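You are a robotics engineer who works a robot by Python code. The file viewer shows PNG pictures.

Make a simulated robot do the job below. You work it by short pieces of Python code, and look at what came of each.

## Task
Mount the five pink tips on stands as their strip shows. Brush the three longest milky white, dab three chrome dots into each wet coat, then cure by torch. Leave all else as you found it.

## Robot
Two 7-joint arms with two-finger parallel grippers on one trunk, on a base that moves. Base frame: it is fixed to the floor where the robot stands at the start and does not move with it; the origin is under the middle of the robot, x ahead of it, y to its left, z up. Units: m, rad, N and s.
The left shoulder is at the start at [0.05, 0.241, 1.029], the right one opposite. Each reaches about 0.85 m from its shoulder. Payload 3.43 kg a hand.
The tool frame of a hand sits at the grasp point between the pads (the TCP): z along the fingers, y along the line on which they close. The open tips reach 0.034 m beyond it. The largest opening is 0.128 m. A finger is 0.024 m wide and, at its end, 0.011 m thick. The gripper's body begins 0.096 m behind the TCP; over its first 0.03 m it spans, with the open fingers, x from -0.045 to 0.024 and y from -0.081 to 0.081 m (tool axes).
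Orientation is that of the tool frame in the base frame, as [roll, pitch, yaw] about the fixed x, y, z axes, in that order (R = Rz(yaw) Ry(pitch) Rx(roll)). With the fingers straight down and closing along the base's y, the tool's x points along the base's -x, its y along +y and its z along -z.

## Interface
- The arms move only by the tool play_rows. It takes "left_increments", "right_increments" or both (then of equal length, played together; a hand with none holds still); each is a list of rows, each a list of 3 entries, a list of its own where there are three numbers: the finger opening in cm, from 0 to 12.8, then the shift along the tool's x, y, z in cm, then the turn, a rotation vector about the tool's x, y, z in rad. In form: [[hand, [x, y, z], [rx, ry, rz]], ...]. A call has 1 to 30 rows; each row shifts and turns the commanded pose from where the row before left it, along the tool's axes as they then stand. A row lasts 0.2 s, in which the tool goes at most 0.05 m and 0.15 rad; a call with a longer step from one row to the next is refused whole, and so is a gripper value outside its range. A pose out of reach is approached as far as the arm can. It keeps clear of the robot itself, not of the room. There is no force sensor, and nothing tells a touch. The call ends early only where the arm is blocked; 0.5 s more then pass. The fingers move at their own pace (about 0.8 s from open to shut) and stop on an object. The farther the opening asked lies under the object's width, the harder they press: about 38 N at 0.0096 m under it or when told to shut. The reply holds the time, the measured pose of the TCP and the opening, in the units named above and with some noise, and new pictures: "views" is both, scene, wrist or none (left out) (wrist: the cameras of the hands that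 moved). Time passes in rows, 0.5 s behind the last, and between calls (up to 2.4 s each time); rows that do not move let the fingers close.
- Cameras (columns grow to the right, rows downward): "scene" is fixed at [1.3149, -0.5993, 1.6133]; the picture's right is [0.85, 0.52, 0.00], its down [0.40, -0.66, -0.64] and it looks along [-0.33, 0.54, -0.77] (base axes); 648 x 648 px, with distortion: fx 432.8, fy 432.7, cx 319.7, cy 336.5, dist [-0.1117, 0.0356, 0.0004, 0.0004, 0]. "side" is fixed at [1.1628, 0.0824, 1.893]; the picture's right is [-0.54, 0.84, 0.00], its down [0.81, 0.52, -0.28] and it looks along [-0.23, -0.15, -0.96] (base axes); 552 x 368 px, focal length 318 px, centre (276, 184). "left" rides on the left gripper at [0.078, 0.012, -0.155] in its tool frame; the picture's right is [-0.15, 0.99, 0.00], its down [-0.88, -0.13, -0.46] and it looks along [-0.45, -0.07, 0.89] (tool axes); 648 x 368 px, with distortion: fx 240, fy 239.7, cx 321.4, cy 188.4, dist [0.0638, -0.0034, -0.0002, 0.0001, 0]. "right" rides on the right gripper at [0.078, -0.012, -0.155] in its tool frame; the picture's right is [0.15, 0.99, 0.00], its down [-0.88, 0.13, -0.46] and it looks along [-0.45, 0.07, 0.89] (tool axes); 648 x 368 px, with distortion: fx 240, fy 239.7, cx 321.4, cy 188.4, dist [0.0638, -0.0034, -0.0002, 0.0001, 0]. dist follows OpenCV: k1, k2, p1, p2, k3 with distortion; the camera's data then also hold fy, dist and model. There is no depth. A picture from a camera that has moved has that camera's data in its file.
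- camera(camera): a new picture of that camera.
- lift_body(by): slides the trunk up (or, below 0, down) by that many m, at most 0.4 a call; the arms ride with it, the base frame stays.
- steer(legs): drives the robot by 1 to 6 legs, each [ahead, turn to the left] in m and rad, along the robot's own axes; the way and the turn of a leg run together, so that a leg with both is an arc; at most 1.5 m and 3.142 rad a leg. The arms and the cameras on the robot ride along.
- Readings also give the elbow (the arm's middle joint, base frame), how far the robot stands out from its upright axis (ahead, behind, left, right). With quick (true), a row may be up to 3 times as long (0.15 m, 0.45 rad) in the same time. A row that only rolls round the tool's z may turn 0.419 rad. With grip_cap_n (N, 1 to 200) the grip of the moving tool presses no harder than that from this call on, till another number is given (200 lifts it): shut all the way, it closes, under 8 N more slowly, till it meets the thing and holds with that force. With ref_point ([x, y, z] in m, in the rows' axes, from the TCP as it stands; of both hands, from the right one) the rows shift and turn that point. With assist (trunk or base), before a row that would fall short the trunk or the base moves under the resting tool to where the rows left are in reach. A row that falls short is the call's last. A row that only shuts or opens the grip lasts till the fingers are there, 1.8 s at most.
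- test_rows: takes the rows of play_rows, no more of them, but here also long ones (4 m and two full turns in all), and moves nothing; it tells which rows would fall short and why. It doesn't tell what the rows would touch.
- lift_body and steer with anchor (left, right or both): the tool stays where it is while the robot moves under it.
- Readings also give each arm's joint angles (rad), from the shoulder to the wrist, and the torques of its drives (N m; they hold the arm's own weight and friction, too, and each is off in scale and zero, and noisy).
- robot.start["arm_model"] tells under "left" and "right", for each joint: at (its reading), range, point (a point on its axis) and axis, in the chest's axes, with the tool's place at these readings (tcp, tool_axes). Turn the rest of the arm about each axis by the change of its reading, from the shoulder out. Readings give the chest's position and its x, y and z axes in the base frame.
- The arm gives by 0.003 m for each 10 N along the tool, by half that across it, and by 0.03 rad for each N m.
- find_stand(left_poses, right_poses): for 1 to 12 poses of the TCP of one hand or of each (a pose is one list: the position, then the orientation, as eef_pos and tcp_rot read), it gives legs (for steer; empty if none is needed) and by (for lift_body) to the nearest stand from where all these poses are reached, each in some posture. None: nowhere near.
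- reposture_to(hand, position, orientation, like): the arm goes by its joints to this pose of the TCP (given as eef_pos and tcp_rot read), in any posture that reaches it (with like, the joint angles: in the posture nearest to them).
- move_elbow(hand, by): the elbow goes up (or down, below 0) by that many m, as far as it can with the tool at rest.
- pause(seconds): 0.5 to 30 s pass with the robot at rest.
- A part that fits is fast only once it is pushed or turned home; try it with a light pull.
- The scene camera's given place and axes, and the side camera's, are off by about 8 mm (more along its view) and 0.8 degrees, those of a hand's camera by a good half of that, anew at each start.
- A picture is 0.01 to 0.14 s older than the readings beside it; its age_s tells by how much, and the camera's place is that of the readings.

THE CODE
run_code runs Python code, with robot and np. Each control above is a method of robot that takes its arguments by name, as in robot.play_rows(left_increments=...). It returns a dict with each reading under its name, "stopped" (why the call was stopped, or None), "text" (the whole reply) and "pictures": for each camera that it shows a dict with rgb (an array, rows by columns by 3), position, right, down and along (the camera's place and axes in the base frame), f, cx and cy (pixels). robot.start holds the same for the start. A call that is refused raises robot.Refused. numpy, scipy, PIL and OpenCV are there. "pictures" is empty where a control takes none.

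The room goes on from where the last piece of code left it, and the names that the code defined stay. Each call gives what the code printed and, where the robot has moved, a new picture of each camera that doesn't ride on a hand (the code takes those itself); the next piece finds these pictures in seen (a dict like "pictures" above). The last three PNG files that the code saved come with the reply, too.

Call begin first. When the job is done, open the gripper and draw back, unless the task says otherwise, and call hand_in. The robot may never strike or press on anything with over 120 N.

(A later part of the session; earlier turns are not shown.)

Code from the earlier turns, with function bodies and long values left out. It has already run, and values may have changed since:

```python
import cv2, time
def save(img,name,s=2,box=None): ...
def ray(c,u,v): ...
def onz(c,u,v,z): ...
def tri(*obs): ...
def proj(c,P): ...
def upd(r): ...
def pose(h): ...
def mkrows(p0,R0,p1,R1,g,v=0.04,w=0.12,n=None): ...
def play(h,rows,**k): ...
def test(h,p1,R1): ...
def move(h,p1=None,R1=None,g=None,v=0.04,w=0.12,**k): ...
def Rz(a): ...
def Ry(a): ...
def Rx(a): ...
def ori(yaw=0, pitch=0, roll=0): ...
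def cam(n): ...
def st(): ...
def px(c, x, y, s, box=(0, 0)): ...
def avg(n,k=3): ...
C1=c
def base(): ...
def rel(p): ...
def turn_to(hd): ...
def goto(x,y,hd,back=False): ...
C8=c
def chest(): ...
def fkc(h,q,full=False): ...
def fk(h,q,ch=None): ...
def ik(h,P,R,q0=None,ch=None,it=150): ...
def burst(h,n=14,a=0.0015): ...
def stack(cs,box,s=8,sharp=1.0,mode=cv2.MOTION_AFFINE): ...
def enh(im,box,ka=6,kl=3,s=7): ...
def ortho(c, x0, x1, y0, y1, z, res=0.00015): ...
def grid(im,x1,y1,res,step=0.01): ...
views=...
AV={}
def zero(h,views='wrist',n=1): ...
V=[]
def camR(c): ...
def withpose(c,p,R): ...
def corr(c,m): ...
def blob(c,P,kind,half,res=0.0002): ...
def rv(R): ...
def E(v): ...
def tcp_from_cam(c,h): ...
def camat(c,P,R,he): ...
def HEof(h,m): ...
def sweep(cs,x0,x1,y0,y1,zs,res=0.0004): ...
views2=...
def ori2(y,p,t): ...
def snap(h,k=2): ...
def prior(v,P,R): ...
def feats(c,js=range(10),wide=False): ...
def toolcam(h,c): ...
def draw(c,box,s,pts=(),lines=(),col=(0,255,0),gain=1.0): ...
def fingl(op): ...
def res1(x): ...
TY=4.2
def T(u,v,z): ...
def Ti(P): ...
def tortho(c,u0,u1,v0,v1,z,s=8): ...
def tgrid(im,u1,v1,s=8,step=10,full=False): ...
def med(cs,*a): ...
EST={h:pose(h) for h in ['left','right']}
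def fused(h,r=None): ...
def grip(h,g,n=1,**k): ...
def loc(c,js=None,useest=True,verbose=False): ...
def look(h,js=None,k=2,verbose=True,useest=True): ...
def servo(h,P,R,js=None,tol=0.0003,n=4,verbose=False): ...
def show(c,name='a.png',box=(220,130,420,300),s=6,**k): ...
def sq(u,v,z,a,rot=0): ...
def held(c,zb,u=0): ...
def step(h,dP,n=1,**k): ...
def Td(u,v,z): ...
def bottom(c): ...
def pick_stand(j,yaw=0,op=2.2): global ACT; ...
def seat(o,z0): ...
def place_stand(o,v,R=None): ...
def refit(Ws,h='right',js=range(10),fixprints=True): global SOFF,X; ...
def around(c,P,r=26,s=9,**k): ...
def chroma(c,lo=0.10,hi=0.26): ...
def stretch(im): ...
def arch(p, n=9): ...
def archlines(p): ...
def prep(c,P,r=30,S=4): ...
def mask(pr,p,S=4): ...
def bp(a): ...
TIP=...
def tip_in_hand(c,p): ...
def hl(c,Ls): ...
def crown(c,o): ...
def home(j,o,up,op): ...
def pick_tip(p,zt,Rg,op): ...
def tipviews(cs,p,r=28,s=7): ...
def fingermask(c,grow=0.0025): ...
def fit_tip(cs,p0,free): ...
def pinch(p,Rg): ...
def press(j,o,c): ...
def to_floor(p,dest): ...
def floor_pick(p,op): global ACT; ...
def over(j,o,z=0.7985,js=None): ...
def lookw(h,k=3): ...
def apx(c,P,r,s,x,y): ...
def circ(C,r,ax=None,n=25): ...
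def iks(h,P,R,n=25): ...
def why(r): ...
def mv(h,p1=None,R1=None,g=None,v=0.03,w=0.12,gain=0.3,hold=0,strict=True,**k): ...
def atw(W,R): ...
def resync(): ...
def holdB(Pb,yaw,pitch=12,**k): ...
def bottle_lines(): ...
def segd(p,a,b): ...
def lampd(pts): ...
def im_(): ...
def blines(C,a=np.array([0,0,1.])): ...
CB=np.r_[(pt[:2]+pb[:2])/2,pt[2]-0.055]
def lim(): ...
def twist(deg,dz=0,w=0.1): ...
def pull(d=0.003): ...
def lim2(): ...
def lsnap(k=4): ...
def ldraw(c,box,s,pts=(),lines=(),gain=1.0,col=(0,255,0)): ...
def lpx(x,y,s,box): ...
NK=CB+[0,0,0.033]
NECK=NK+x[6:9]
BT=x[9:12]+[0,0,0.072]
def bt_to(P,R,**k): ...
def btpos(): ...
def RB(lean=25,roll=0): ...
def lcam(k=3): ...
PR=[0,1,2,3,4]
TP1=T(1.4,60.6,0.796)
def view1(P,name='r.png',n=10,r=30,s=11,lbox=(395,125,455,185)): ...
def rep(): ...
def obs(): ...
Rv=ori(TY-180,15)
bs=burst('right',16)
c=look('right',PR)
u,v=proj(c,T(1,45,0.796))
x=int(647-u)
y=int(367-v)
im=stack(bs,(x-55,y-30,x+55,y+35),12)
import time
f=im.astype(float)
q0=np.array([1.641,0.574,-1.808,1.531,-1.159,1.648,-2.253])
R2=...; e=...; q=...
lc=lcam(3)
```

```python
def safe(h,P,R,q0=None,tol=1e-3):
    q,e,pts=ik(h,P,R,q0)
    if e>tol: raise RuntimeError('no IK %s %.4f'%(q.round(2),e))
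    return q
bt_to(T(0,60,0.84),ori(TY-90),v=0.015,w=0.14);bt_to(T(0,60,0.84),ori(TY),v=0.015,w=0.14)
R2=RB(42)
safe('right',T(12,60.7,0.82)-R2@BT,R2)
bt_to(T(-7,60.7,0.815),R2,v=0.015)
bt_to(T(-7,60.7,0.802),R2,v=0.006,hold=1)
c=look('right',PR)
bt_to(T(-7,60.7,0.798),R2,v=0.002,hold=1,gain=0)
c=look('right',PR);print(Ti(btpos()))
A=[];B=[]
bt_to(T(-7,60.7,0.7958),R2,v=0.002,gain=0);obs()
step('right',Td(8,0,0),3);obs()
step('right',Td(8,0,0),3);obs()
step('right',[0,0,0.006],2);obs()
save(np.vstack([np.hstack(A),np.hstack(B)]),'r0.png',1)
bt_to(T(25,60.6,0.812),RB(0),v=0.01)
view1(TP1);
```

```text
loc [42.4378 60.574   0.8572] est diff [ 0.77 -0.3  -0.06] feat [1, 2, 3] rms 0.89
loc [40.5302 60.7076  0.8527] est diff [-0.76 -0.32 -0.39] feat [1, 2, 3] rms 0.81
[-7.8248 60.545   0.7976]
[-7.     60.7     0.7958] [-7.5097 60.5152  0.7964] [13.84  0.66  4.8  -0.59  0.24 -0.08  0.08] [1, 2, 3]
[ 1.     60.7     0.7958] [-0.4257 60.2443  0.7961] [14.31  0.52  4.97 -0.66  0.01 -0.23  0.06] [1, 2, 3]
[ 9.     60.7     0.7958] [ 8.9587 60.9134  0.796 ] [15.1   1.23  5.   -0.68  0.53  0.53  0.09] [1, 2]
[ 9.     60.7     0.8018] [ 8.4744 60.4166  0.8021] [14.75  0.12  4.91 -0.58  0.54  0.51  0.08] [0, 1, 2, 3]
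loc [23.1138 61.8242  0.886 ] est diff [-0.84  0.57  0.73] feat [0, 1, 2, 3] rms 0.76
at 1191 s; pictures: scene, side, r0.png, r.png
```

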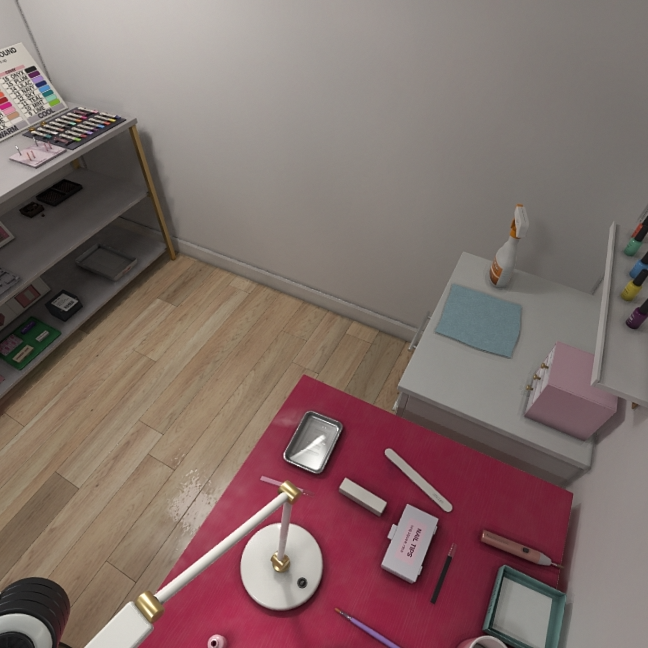

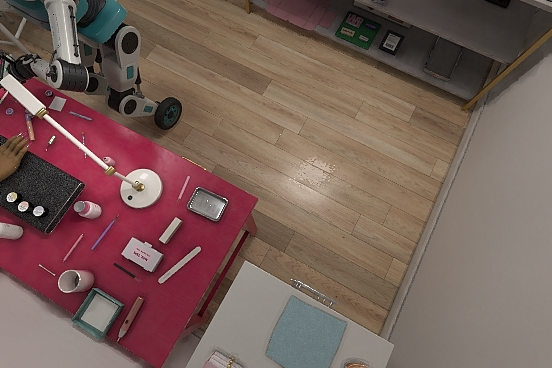

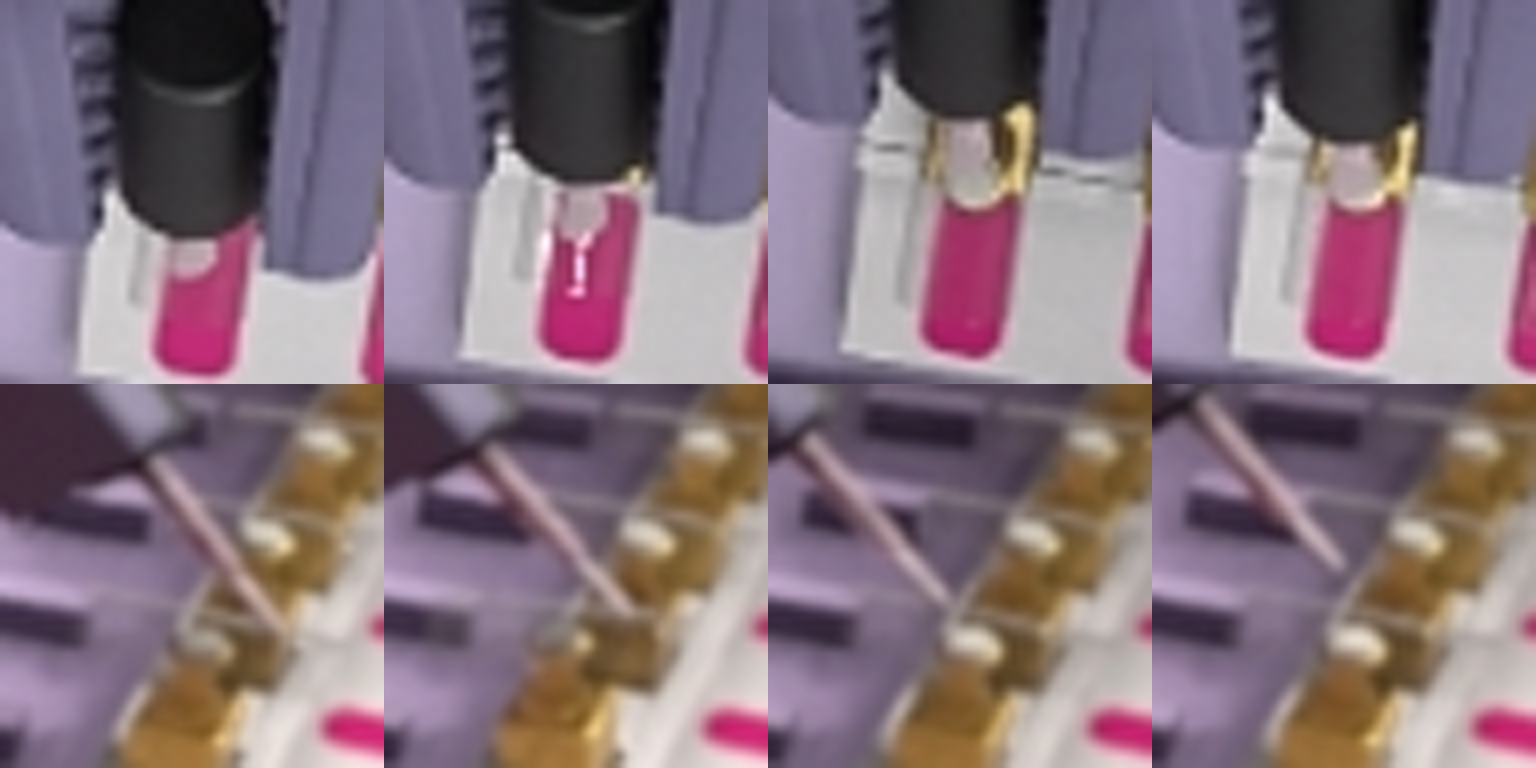

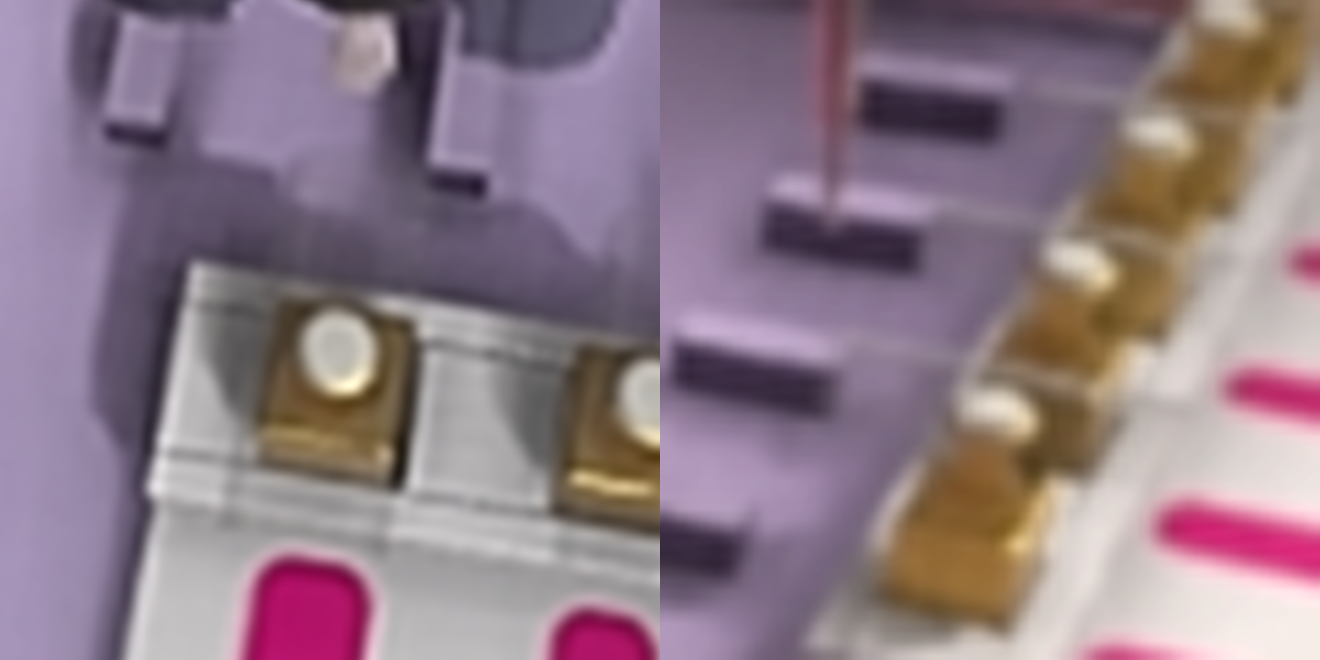

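```python
bt_to(T(20,90,0.90),RB(0),v=0.02)
OB2=[]
for yaw in (30,-50,-140):
    mv('right',CB+[0,0,0.122],ori(yaw),w=0.14,v=0.02,hold=1)
    c=lookw('right');OB2.append((yaw,c,lcam(4)))
save(np.hstack([ldraw(o[2],(285,60,345,170),8,gain=1.6,pts=[o[1]['Pt']+o[1]['Rt']@BT,o[1]['Pt']+o[1]['Rt']@[0,0,0.038],NECK]) for o in OB2]),'l2.png',1)
save(np.hstack([around(o[1],NK,24,10,gain=1.3,pts=[o[1]['Pt']+o[1]['Rt']@BT,NECK]) for o in OB2]),'r.png',1)
```

```text
at 1201 s; pictures: scene, side, l2.png, r.png
```

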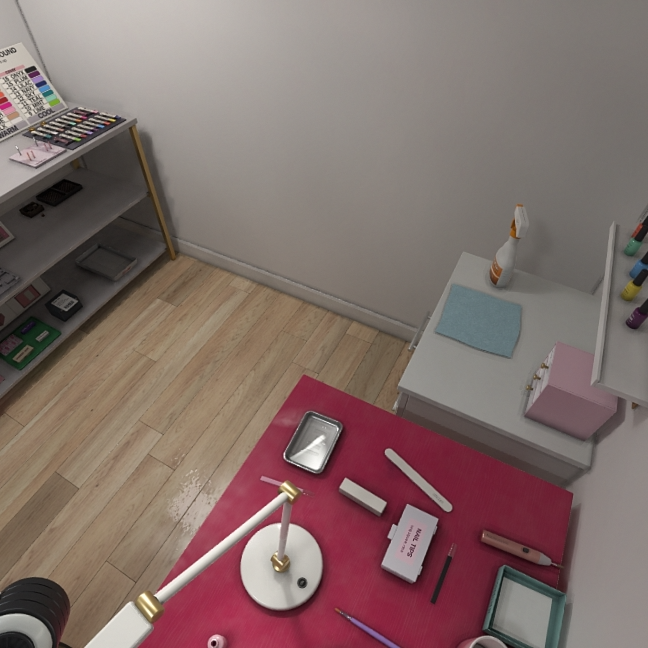

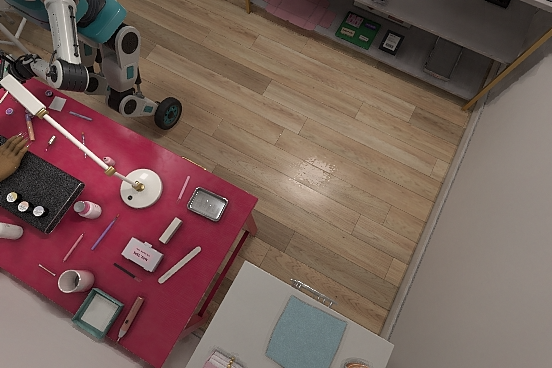

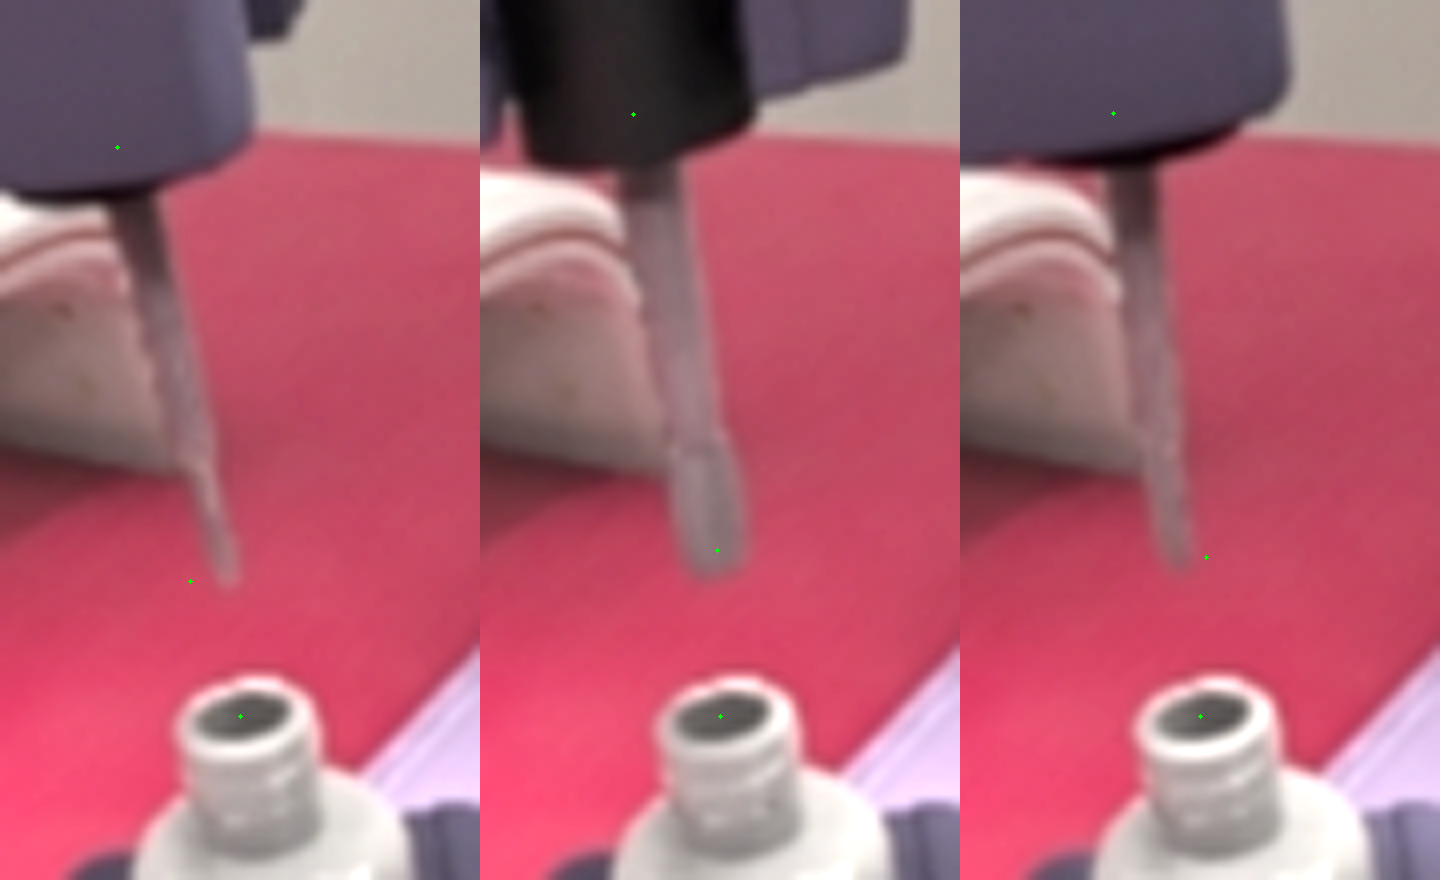

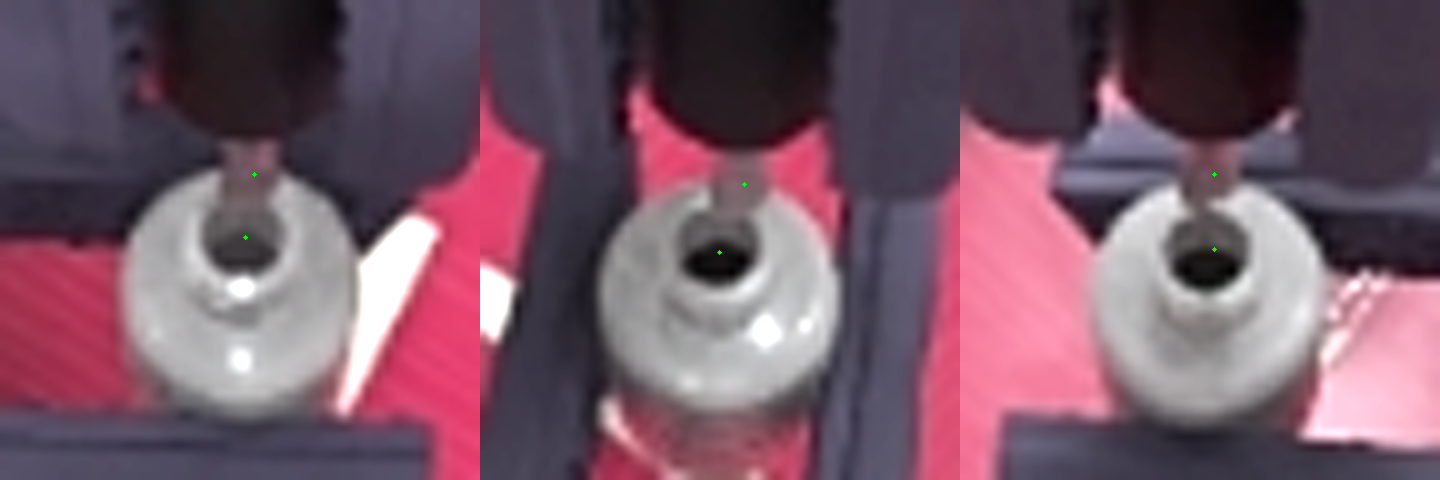

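```python
BT=np.array([0.0016,-0.0004,0.0736])
RDp=ori(-50)@Ry(-2.9)
NK2=NECK+[0.0002,0.0003,0]
bt_to(NK2+[0,0,0.012],RDp,v=0.01,w=0.14,hold=1)
c=lookw('right');bt_to(NK2+[0,0,0.003],RDp,v=0.004,hold=1,gain=0);c=lookw('right');print(btpos()-NECK)
ims=[ldraw(lcam(2),(290,90,350,180),5,gain=1.4,pts=[btpos(),NECK])]
for z in (-0.006,-0.02,-0.033):
    bt_to(NK2+[0,0,z],RDp,v=0.003,gain=0,hold=1);rep()
    ims.append(ldraw(lcam(2),(290,90,350,180),5,gain=1.4))
for i in range(3):
    step('right',[0,0,-0.002]);zero('right','none',1);rep()
ims.append(ldraw(lcam(2),(290,90,350,180),5,gain=1.4))
save(np.hstack(ims),'l.png',1)
```

```text
[-0.0006  0.0002  0.0027]
[-0.4 -0.9 -6.9] [ 0.2  0.3 -6. ] [12.34, 1.89, 6.61, -1.57, -0.02, -0.07, 0.0] [1.1679, -1.1983, 0.8564]
[  0.8   0.3 -20.8] [  0.2   0.3 -20. ] [12.16, 2.19, 6.38, -1.47, 0.04, -0.01, 0.01] [1.1679, -1.1981, 0.8566]
[  0.6   0.2 -33.3] [  0.2   0.3 -33. ] [12.27, 1.6, 6.14, -1.38, -0.05, -0.1, 0.11] [1.1679, -1.1982, 0.8565]
[  0.9  -0.6 -35.3] [  0.2   0.3 -35. ] [12.32, 1.38, 6.15, -1.49, 0.05, -0.05, 0.05] [1.1679, -1.1981, 0.8564]
[  1.2  -1.  -36. ] [  0.2   0.3 -37. ] [12.19, 0.89, 6.41, -1.71, 0.04, -0.02, 0.04] [1.1679, -1.1981, 0.8564]
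[ -0.2  -0.  -38.8] [  0.2   0.3 -39. ] [12.55, 1.24, 6.3, -1.43, 0.06, -0.03, 0.04] [1.1679, -1.1982, 0.8564]
at 1212 s; pictures: scene, side, l.png
```

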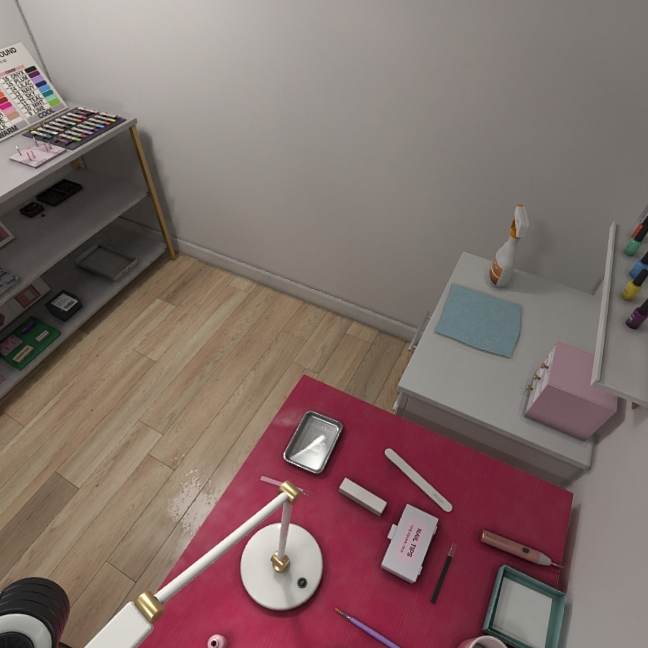

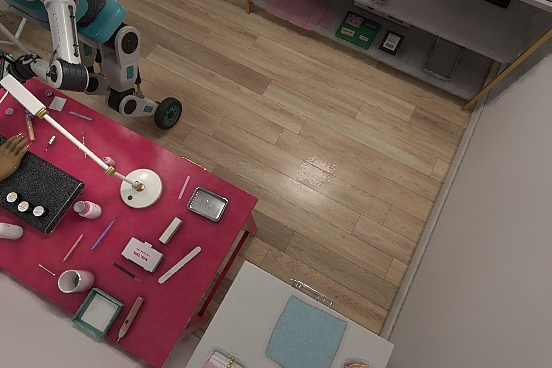

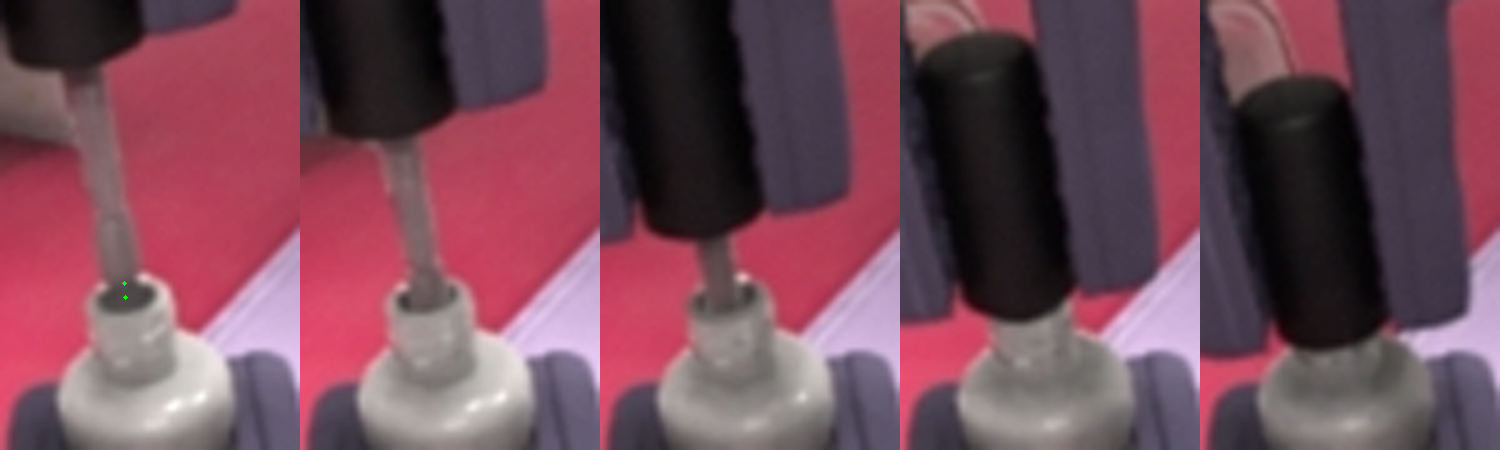

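```python
step('right',[0,0,-0.0025]);zero('right','none',1);rep()
grip('right',3.4,1)
mv('right',EST['right'][0]+[0,0,0.06],ori(-50),v=0.015)
save(ldraw(lcam(2),(280,90,360,220),5,gain=1.4),'l.png',1)
P=np.array([1.25,-1.2,1.05]);R=ori(20,25);print(safe('right',P,R).round(2))
mv('right',[1.2,-1.22,1.05],ori(0),v=0.03,g=12)
mv('right',P,R,v=0.03)
c=snap('right',3);save(c['rgb'][::-1,::-1].copy(),'r.png',2.4)
print(c['position'],c['along'])
```

```text
[  0.6  -0.8 -42.2] [  0.2   0.3 -41.5] [12.73, 1.36, 6.31, -1.61, 0.07, 0.11, 0.08] [1.168, -1.1982, 0.8565]
[ 1.97  0.39 -1.61  1.75 -1.57  1.4  -2.07]
[ 1.126  -1.2574  1.1594] [ 0.7121  0.3329 -0.618 ]
at 1218 s; pictures: scene, side, l.png, r.png
```

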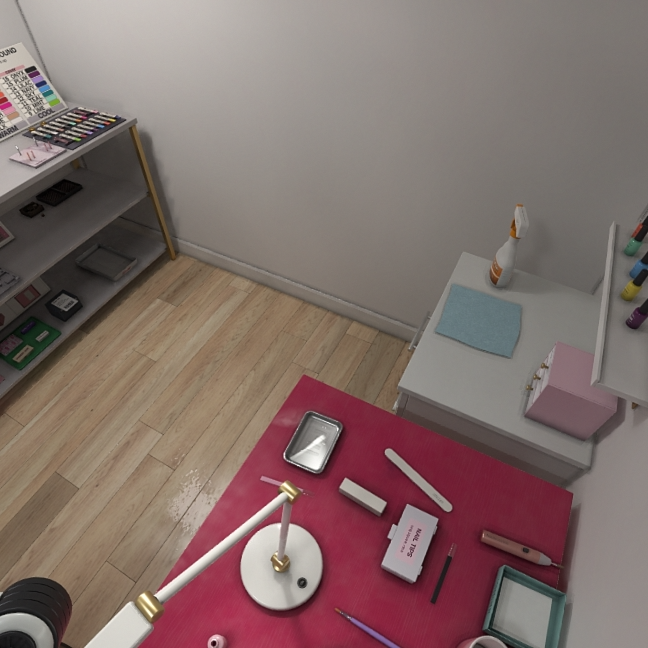

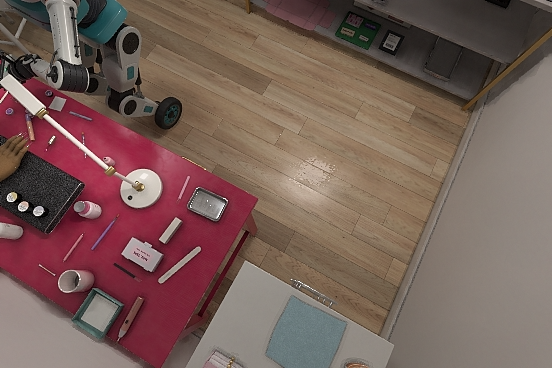

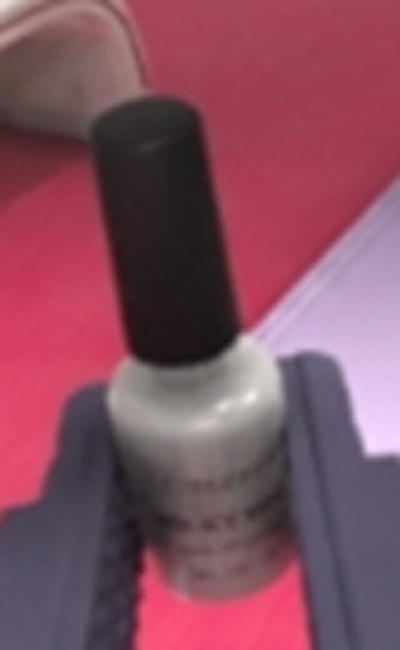

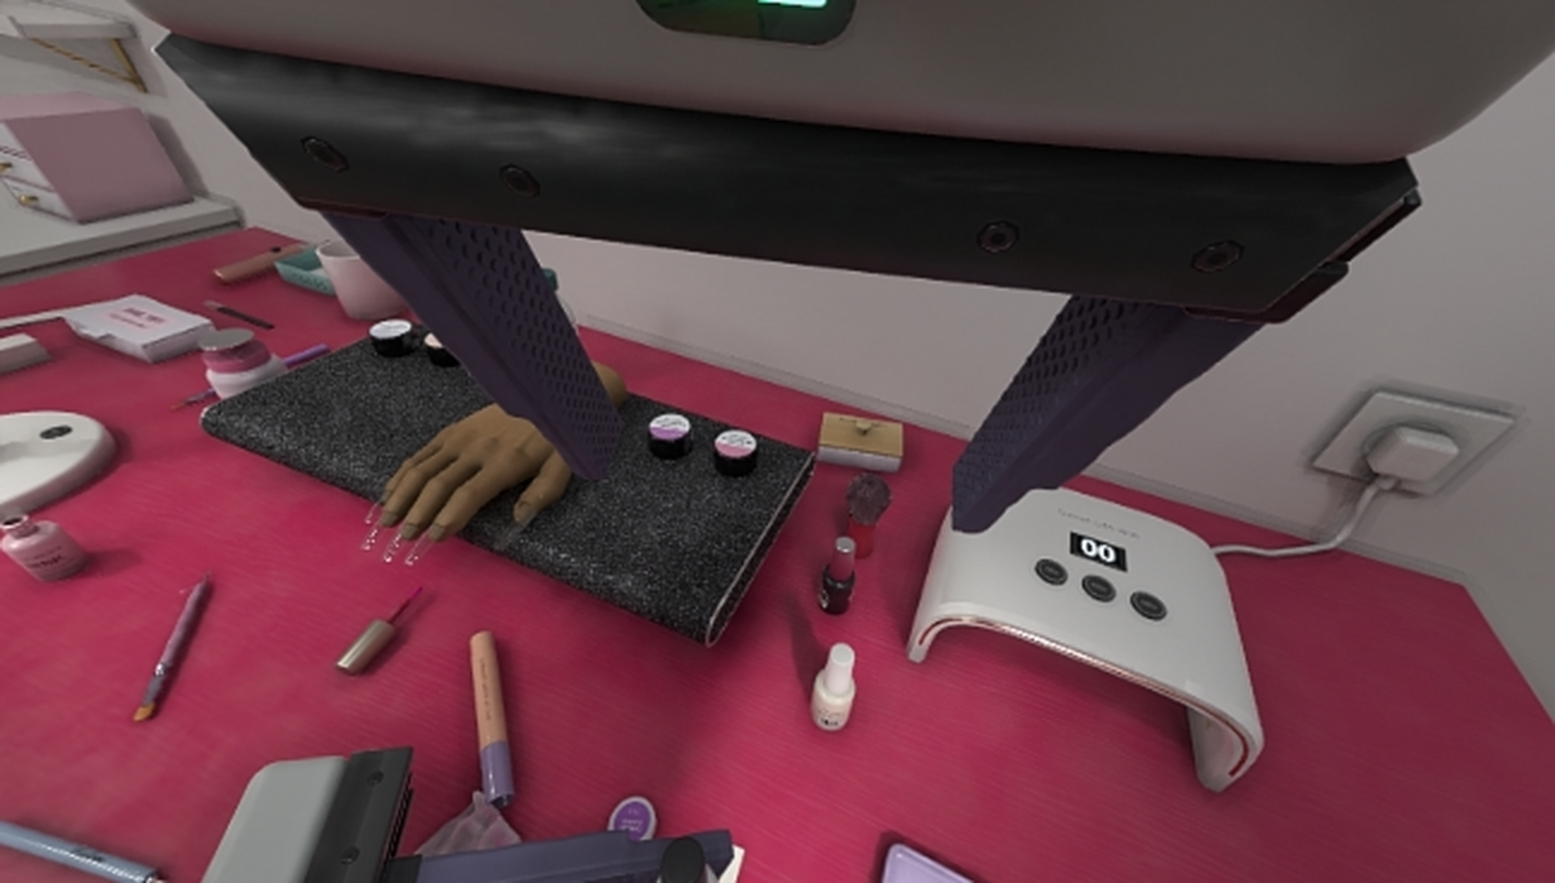

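```python
seq=[([1.2,-1.45,1.1],ori(-10,25)),([1.15,-1.7,1.2],ori(-60,35)),([0.95,-1.85,1.2],ori(-110,35)),([0.7,-1.85,1.2],ori(-160,35))]
q=None
for P,R in seq:
    q,e,pts=ik('right',P,R,q);print(q.round(2),round(e,4))
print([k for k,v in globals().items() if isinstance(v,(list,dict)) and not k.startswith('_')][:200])
```

```text
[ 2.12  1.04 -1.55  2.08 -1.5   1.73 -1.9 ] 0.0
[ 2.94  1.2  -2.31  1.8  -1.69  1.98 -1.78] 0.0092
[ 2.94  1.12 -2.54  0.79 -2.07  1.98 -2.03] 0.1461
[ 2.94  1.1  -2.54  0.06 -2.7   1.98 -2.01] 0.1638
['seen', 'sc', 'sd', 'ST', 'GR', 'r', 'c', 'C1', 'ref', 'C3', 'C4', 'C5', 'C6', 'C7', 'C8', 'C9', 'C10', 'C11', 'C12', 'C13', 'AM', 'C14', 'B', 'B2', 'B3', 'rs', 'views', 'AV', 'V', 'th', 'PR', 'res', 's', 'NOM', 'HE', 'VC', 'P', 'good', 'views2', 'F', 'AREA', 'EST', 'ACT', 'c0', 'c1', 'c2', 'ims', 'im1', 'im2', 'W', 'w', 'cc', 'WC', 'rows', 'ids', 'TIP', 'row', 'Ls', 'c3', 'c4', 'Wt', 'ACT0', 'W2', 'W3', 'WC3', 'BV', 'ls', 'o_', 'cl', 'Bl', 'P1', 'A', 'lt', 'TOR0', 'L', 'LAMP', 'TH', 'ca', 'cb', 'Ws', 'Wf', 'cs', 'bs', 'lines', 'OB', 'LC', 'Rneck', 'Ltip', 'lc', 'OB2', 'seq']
at 1218 s; pictures: none, as the robot has not moved
```

```python
names=['C1','C3','C4','C5','C6','C7','C8','C9','C10','C11','C12','C13','C14']
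tiles=[]
for n in names:
    v=globals()[n]
    if isinstance(v,dict) and 'rgb' not in v: 
        print(n,list(v.keys()));vs=list(v.values())
    else: vs=[v] if isinstance(v,dict) else v
    for x in vs:
        if isinstance(x,dict) and 'rgb' in x and x['rgb'].shape[:2]==(368,648):
            up=x['down'][2]<0
            im=np.ascontiguousarray(x['rgb'] if up else x['rgb'][::-1,::-1]).copy();cv2.putText(im,n,(5,20),0,0.7,(255,255,0),2)
            print(n,np.round(x['position'],2),np.round(x['along'],2));tiles.append(im)
while len(tiles)%2: tiles.append(np.zeros_like(tiles[0]))
rows_=[np.hstack(tiles[i:i+2]) for i in range(0,len(tiles),2)]
save(np.vstack(rows_[:3]),'a.png',1);save(np.vstack(rows_[3:7]),'b.png',1)
print(robot.start['pictures'].keys() if 'pictures' in robot.start else robot.start.keys())
sp=robot.start['pictures'];save(np.hstack([sp['left']['rgb'],sp['right']['rgb']]),'c.png',1)
```

```text
C1 [ 1.05 -1.42  0.9 ] [ 0.94  0.13 -0.31]
C3 [ 1.   -1.03  1.11] [ 0.46 -0.03 -0.89]
C4 [ 0.18 -1.59  1.31] [ 0.08 -0.78 -0.62]
C5 [-0.04 -1.26  1.31] [-0.6  -0.5  -0.62]
C6 [ 0.23 -0.83  1.31] [-0.65  0.44 -0.62]
C7 [-0.02 -1.14  1.2 ] [-0.31  0.34 -0.89]
C8 [ 1.   -0.25  1.  ] [ 0.45  0.1  -0.89]
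C9 [ 1.14 -0.23  0.99] [ 0.77  0.12 -0.62]
C10 [1.05 0.15 1.1 ] [ 0.84 -0.01 -0.55]
C11 [ 0.98 -0.14  1.27] [0.99 0.13 0.03]
C12 [ 0.97 -0.11  1.34] [ 0.74 -0.64 -0.23]
C13 [ 1.26 -0.24  0.91] [ 0.91  0.13 -0.4 ]
C14 [ 1.09 -1.19  0.93] [ 0.74  0.27 -0.62]
dict_keys(['scene', 'right', 'left', 'side'])
at 1218 s; pictures: a.png, b.png, c.png
```

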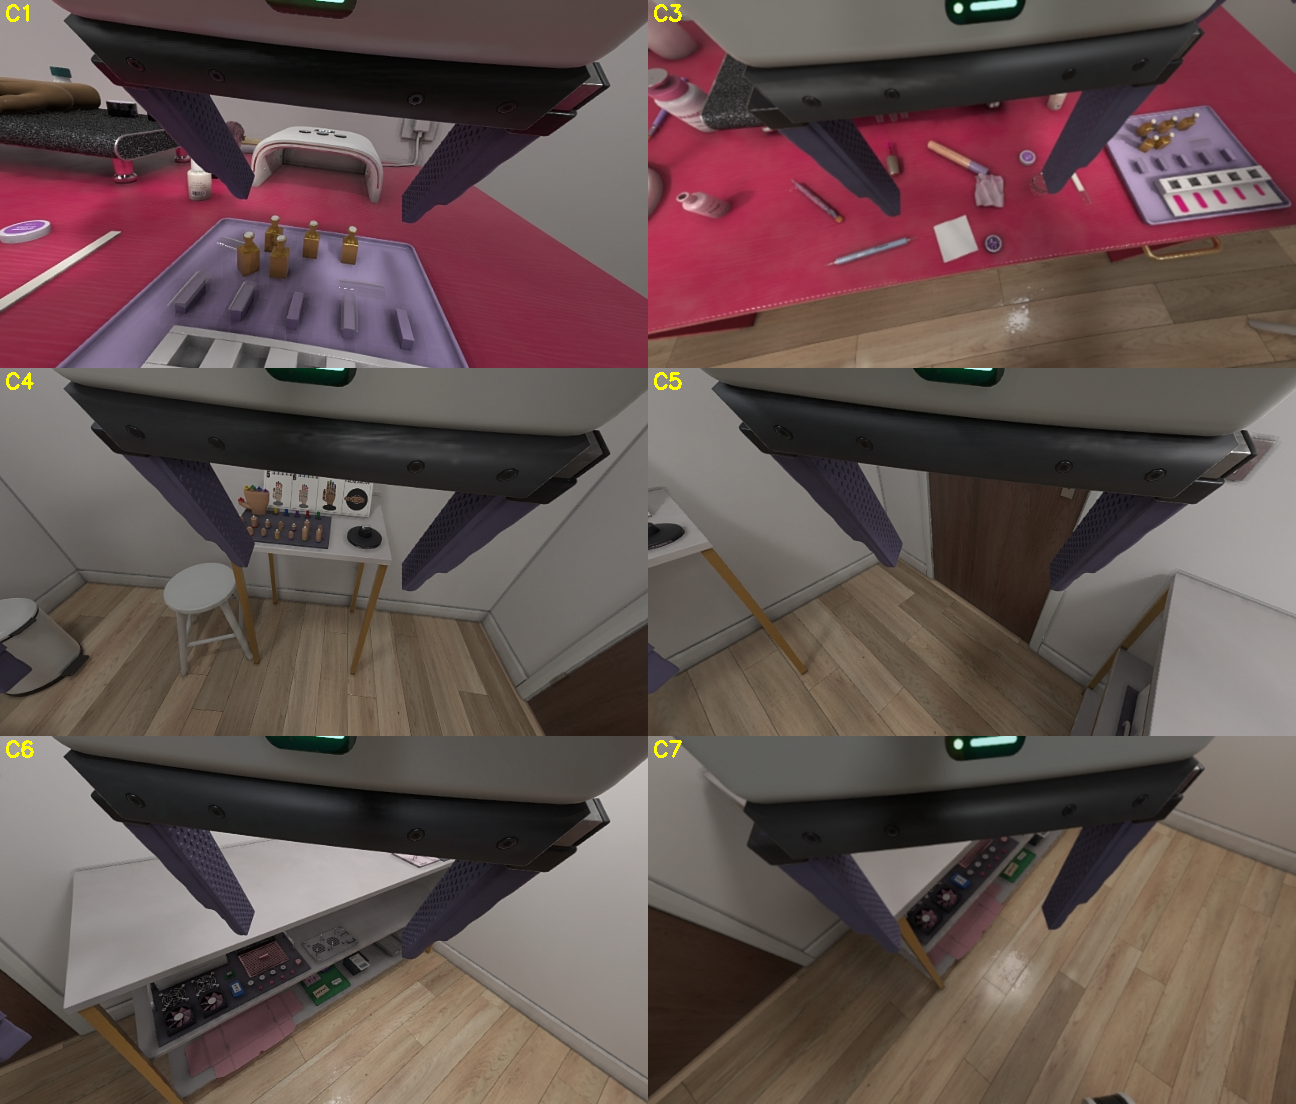

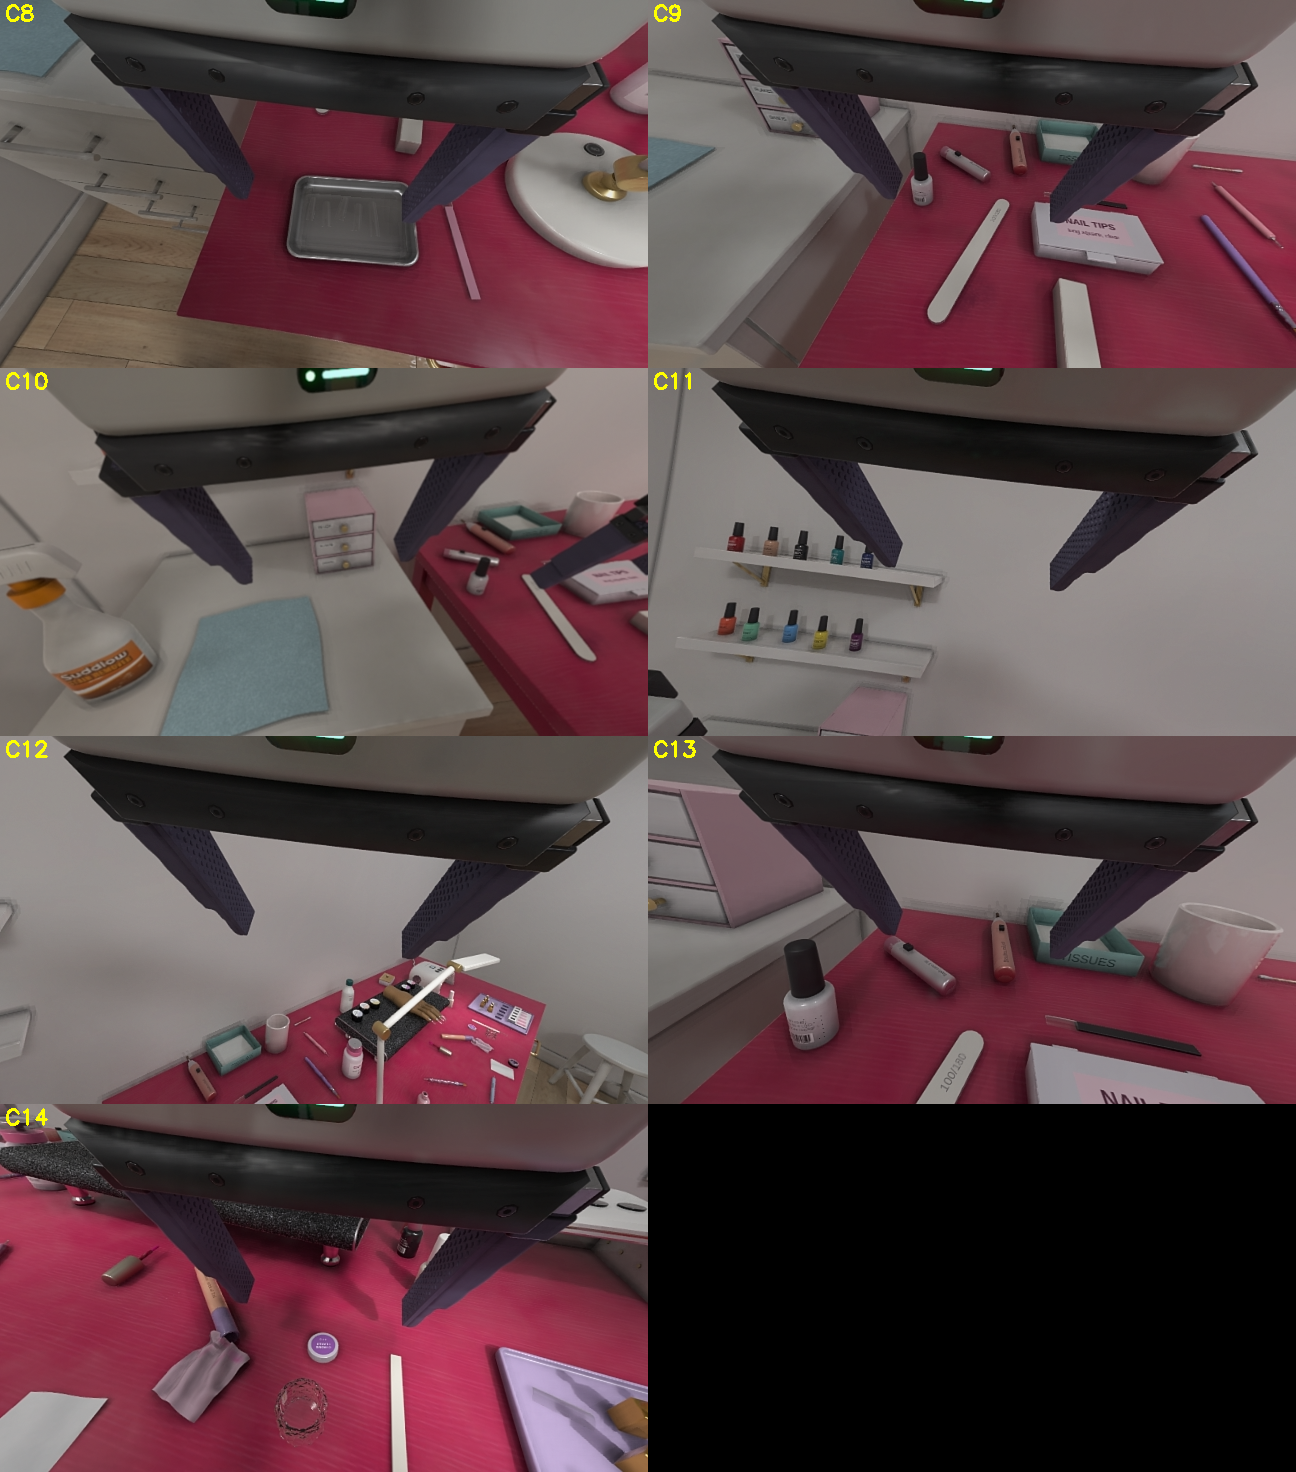

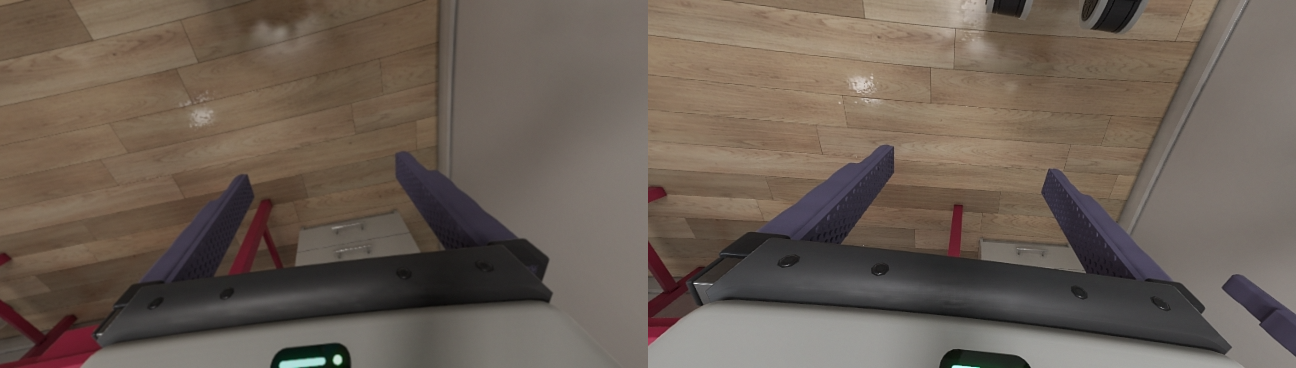

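```python
print(TIP)
save(C1['rgb'][::-1,::-1].copy(),'a.png',4,(120,200,480,368))
def fl(x): return np.ascontiguousarray(x['rgb'][::-1,::-1])
print(type(V),len(V),type(views),len(views),len(views2),len(AV))
vs=[v for v in (list(V.values()) if isinstance(V,dict) else V) if isinstance(v,dict) and 'rgb' in v]
for v in vs: print(np.round(v['position'],2),np.round(v['along'],2))
save(np.vstack([fl(v)[120:,100:560] for v in vs[:2]]),'b.png',3)
save(fl(C8),'c.png',7,(270,160,440,280))
```

```text
{'F1': array([ 73.8, -30.8,   4.8,  92.4,  36. ,  15.6,   3.6]), 'F2': array([100.1599,  68.6197,   4.8   ,  78.3326,  32.5   ,  13.8   ,   3.2   ]), 'R1': array([40.2, 88.3, 12. ,  0. , 30. , 12.4,  2.9]), 'R4': array([ 40.2, -20.3,  12. ,   0. ,  27. ,  11. ,   2.6]), 'R2': array([40.1, 52.4, 12.3,  0. , 24. ,  9.5,  2.3])}
<class 'list'> 24 <class 'list'> 15 9 0
[ 1.1  -1.43  1.01] [ 0.44  0.1  -0.89]
[ 1.04 -1.42  1.  ] [ 0.45  0.09 -0.89]
[ 1.07 -1.37  1.02] [ 0.45  0.1  -0.89]
[ 1.08 -1.48  1.02] [ 0.45  0.1  -0.89]
[ 1.08 -1.43  1.09] [ 0.44  0.1  -0.89]
[ 1.04 -1.43  0.96] [ 0.78  0.12 -0.61]
[ 1.08 -1.44  0.99] [ 0.51  0.31 -0.8 ]
[ 1.1  -1.39  1.  ] [ 0.39 -0.24 -0.89]
[ 1.14 -1.34  1.01] [ 0.1  -0.45 -0.89]
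[ 1.17 -1.38  1.02] [ 0.1  -0.45 -0.89]
[ 1.14 -1.3   0.98] [ 0.12 -0.72 -0.68]
[ 1.19 -1.35  1.  ] [-0.24 -0.39 -0.89]
[ 1.22 -1.4   1.01] [-0.45 -0.09 -0.89]
[ 1.17 -1.36  1.02] [-0.44 -0.1  -0.89]
[ 1.16 -1.4   1.03] [-0.11 -0.08 -0.99]
[ 1.28 -1.4   0.98] [-0.78 -0.12 -0.62]
[ 1.24 -1.29  0.95] [-0.49 -0.69 -0.54]
[ 1.15 -1.27  0.92] [ 0.13 -0.91 -0.39]
[ 1.16 -1.38  1.04] [ 0.07 -0.11 -0.99]
[ 1.06 -1.33  0.92] [ 0.75 -0.54 -0.39]
[ 1.04 -1.44  0.92] [ 0.91  0.13 -0.39]
[ 1.12 -1.42  1.04] [ 0.1   0.07 -0.99]
[ 1.08 -1.48  1.  ] [ 0.49  0.47 -0.74]
[ 1.07 -1.37  1.01] [ 0.54 -0.27 -0.79]
at 1218 s; pictures: a.png, b.png, c.png
```

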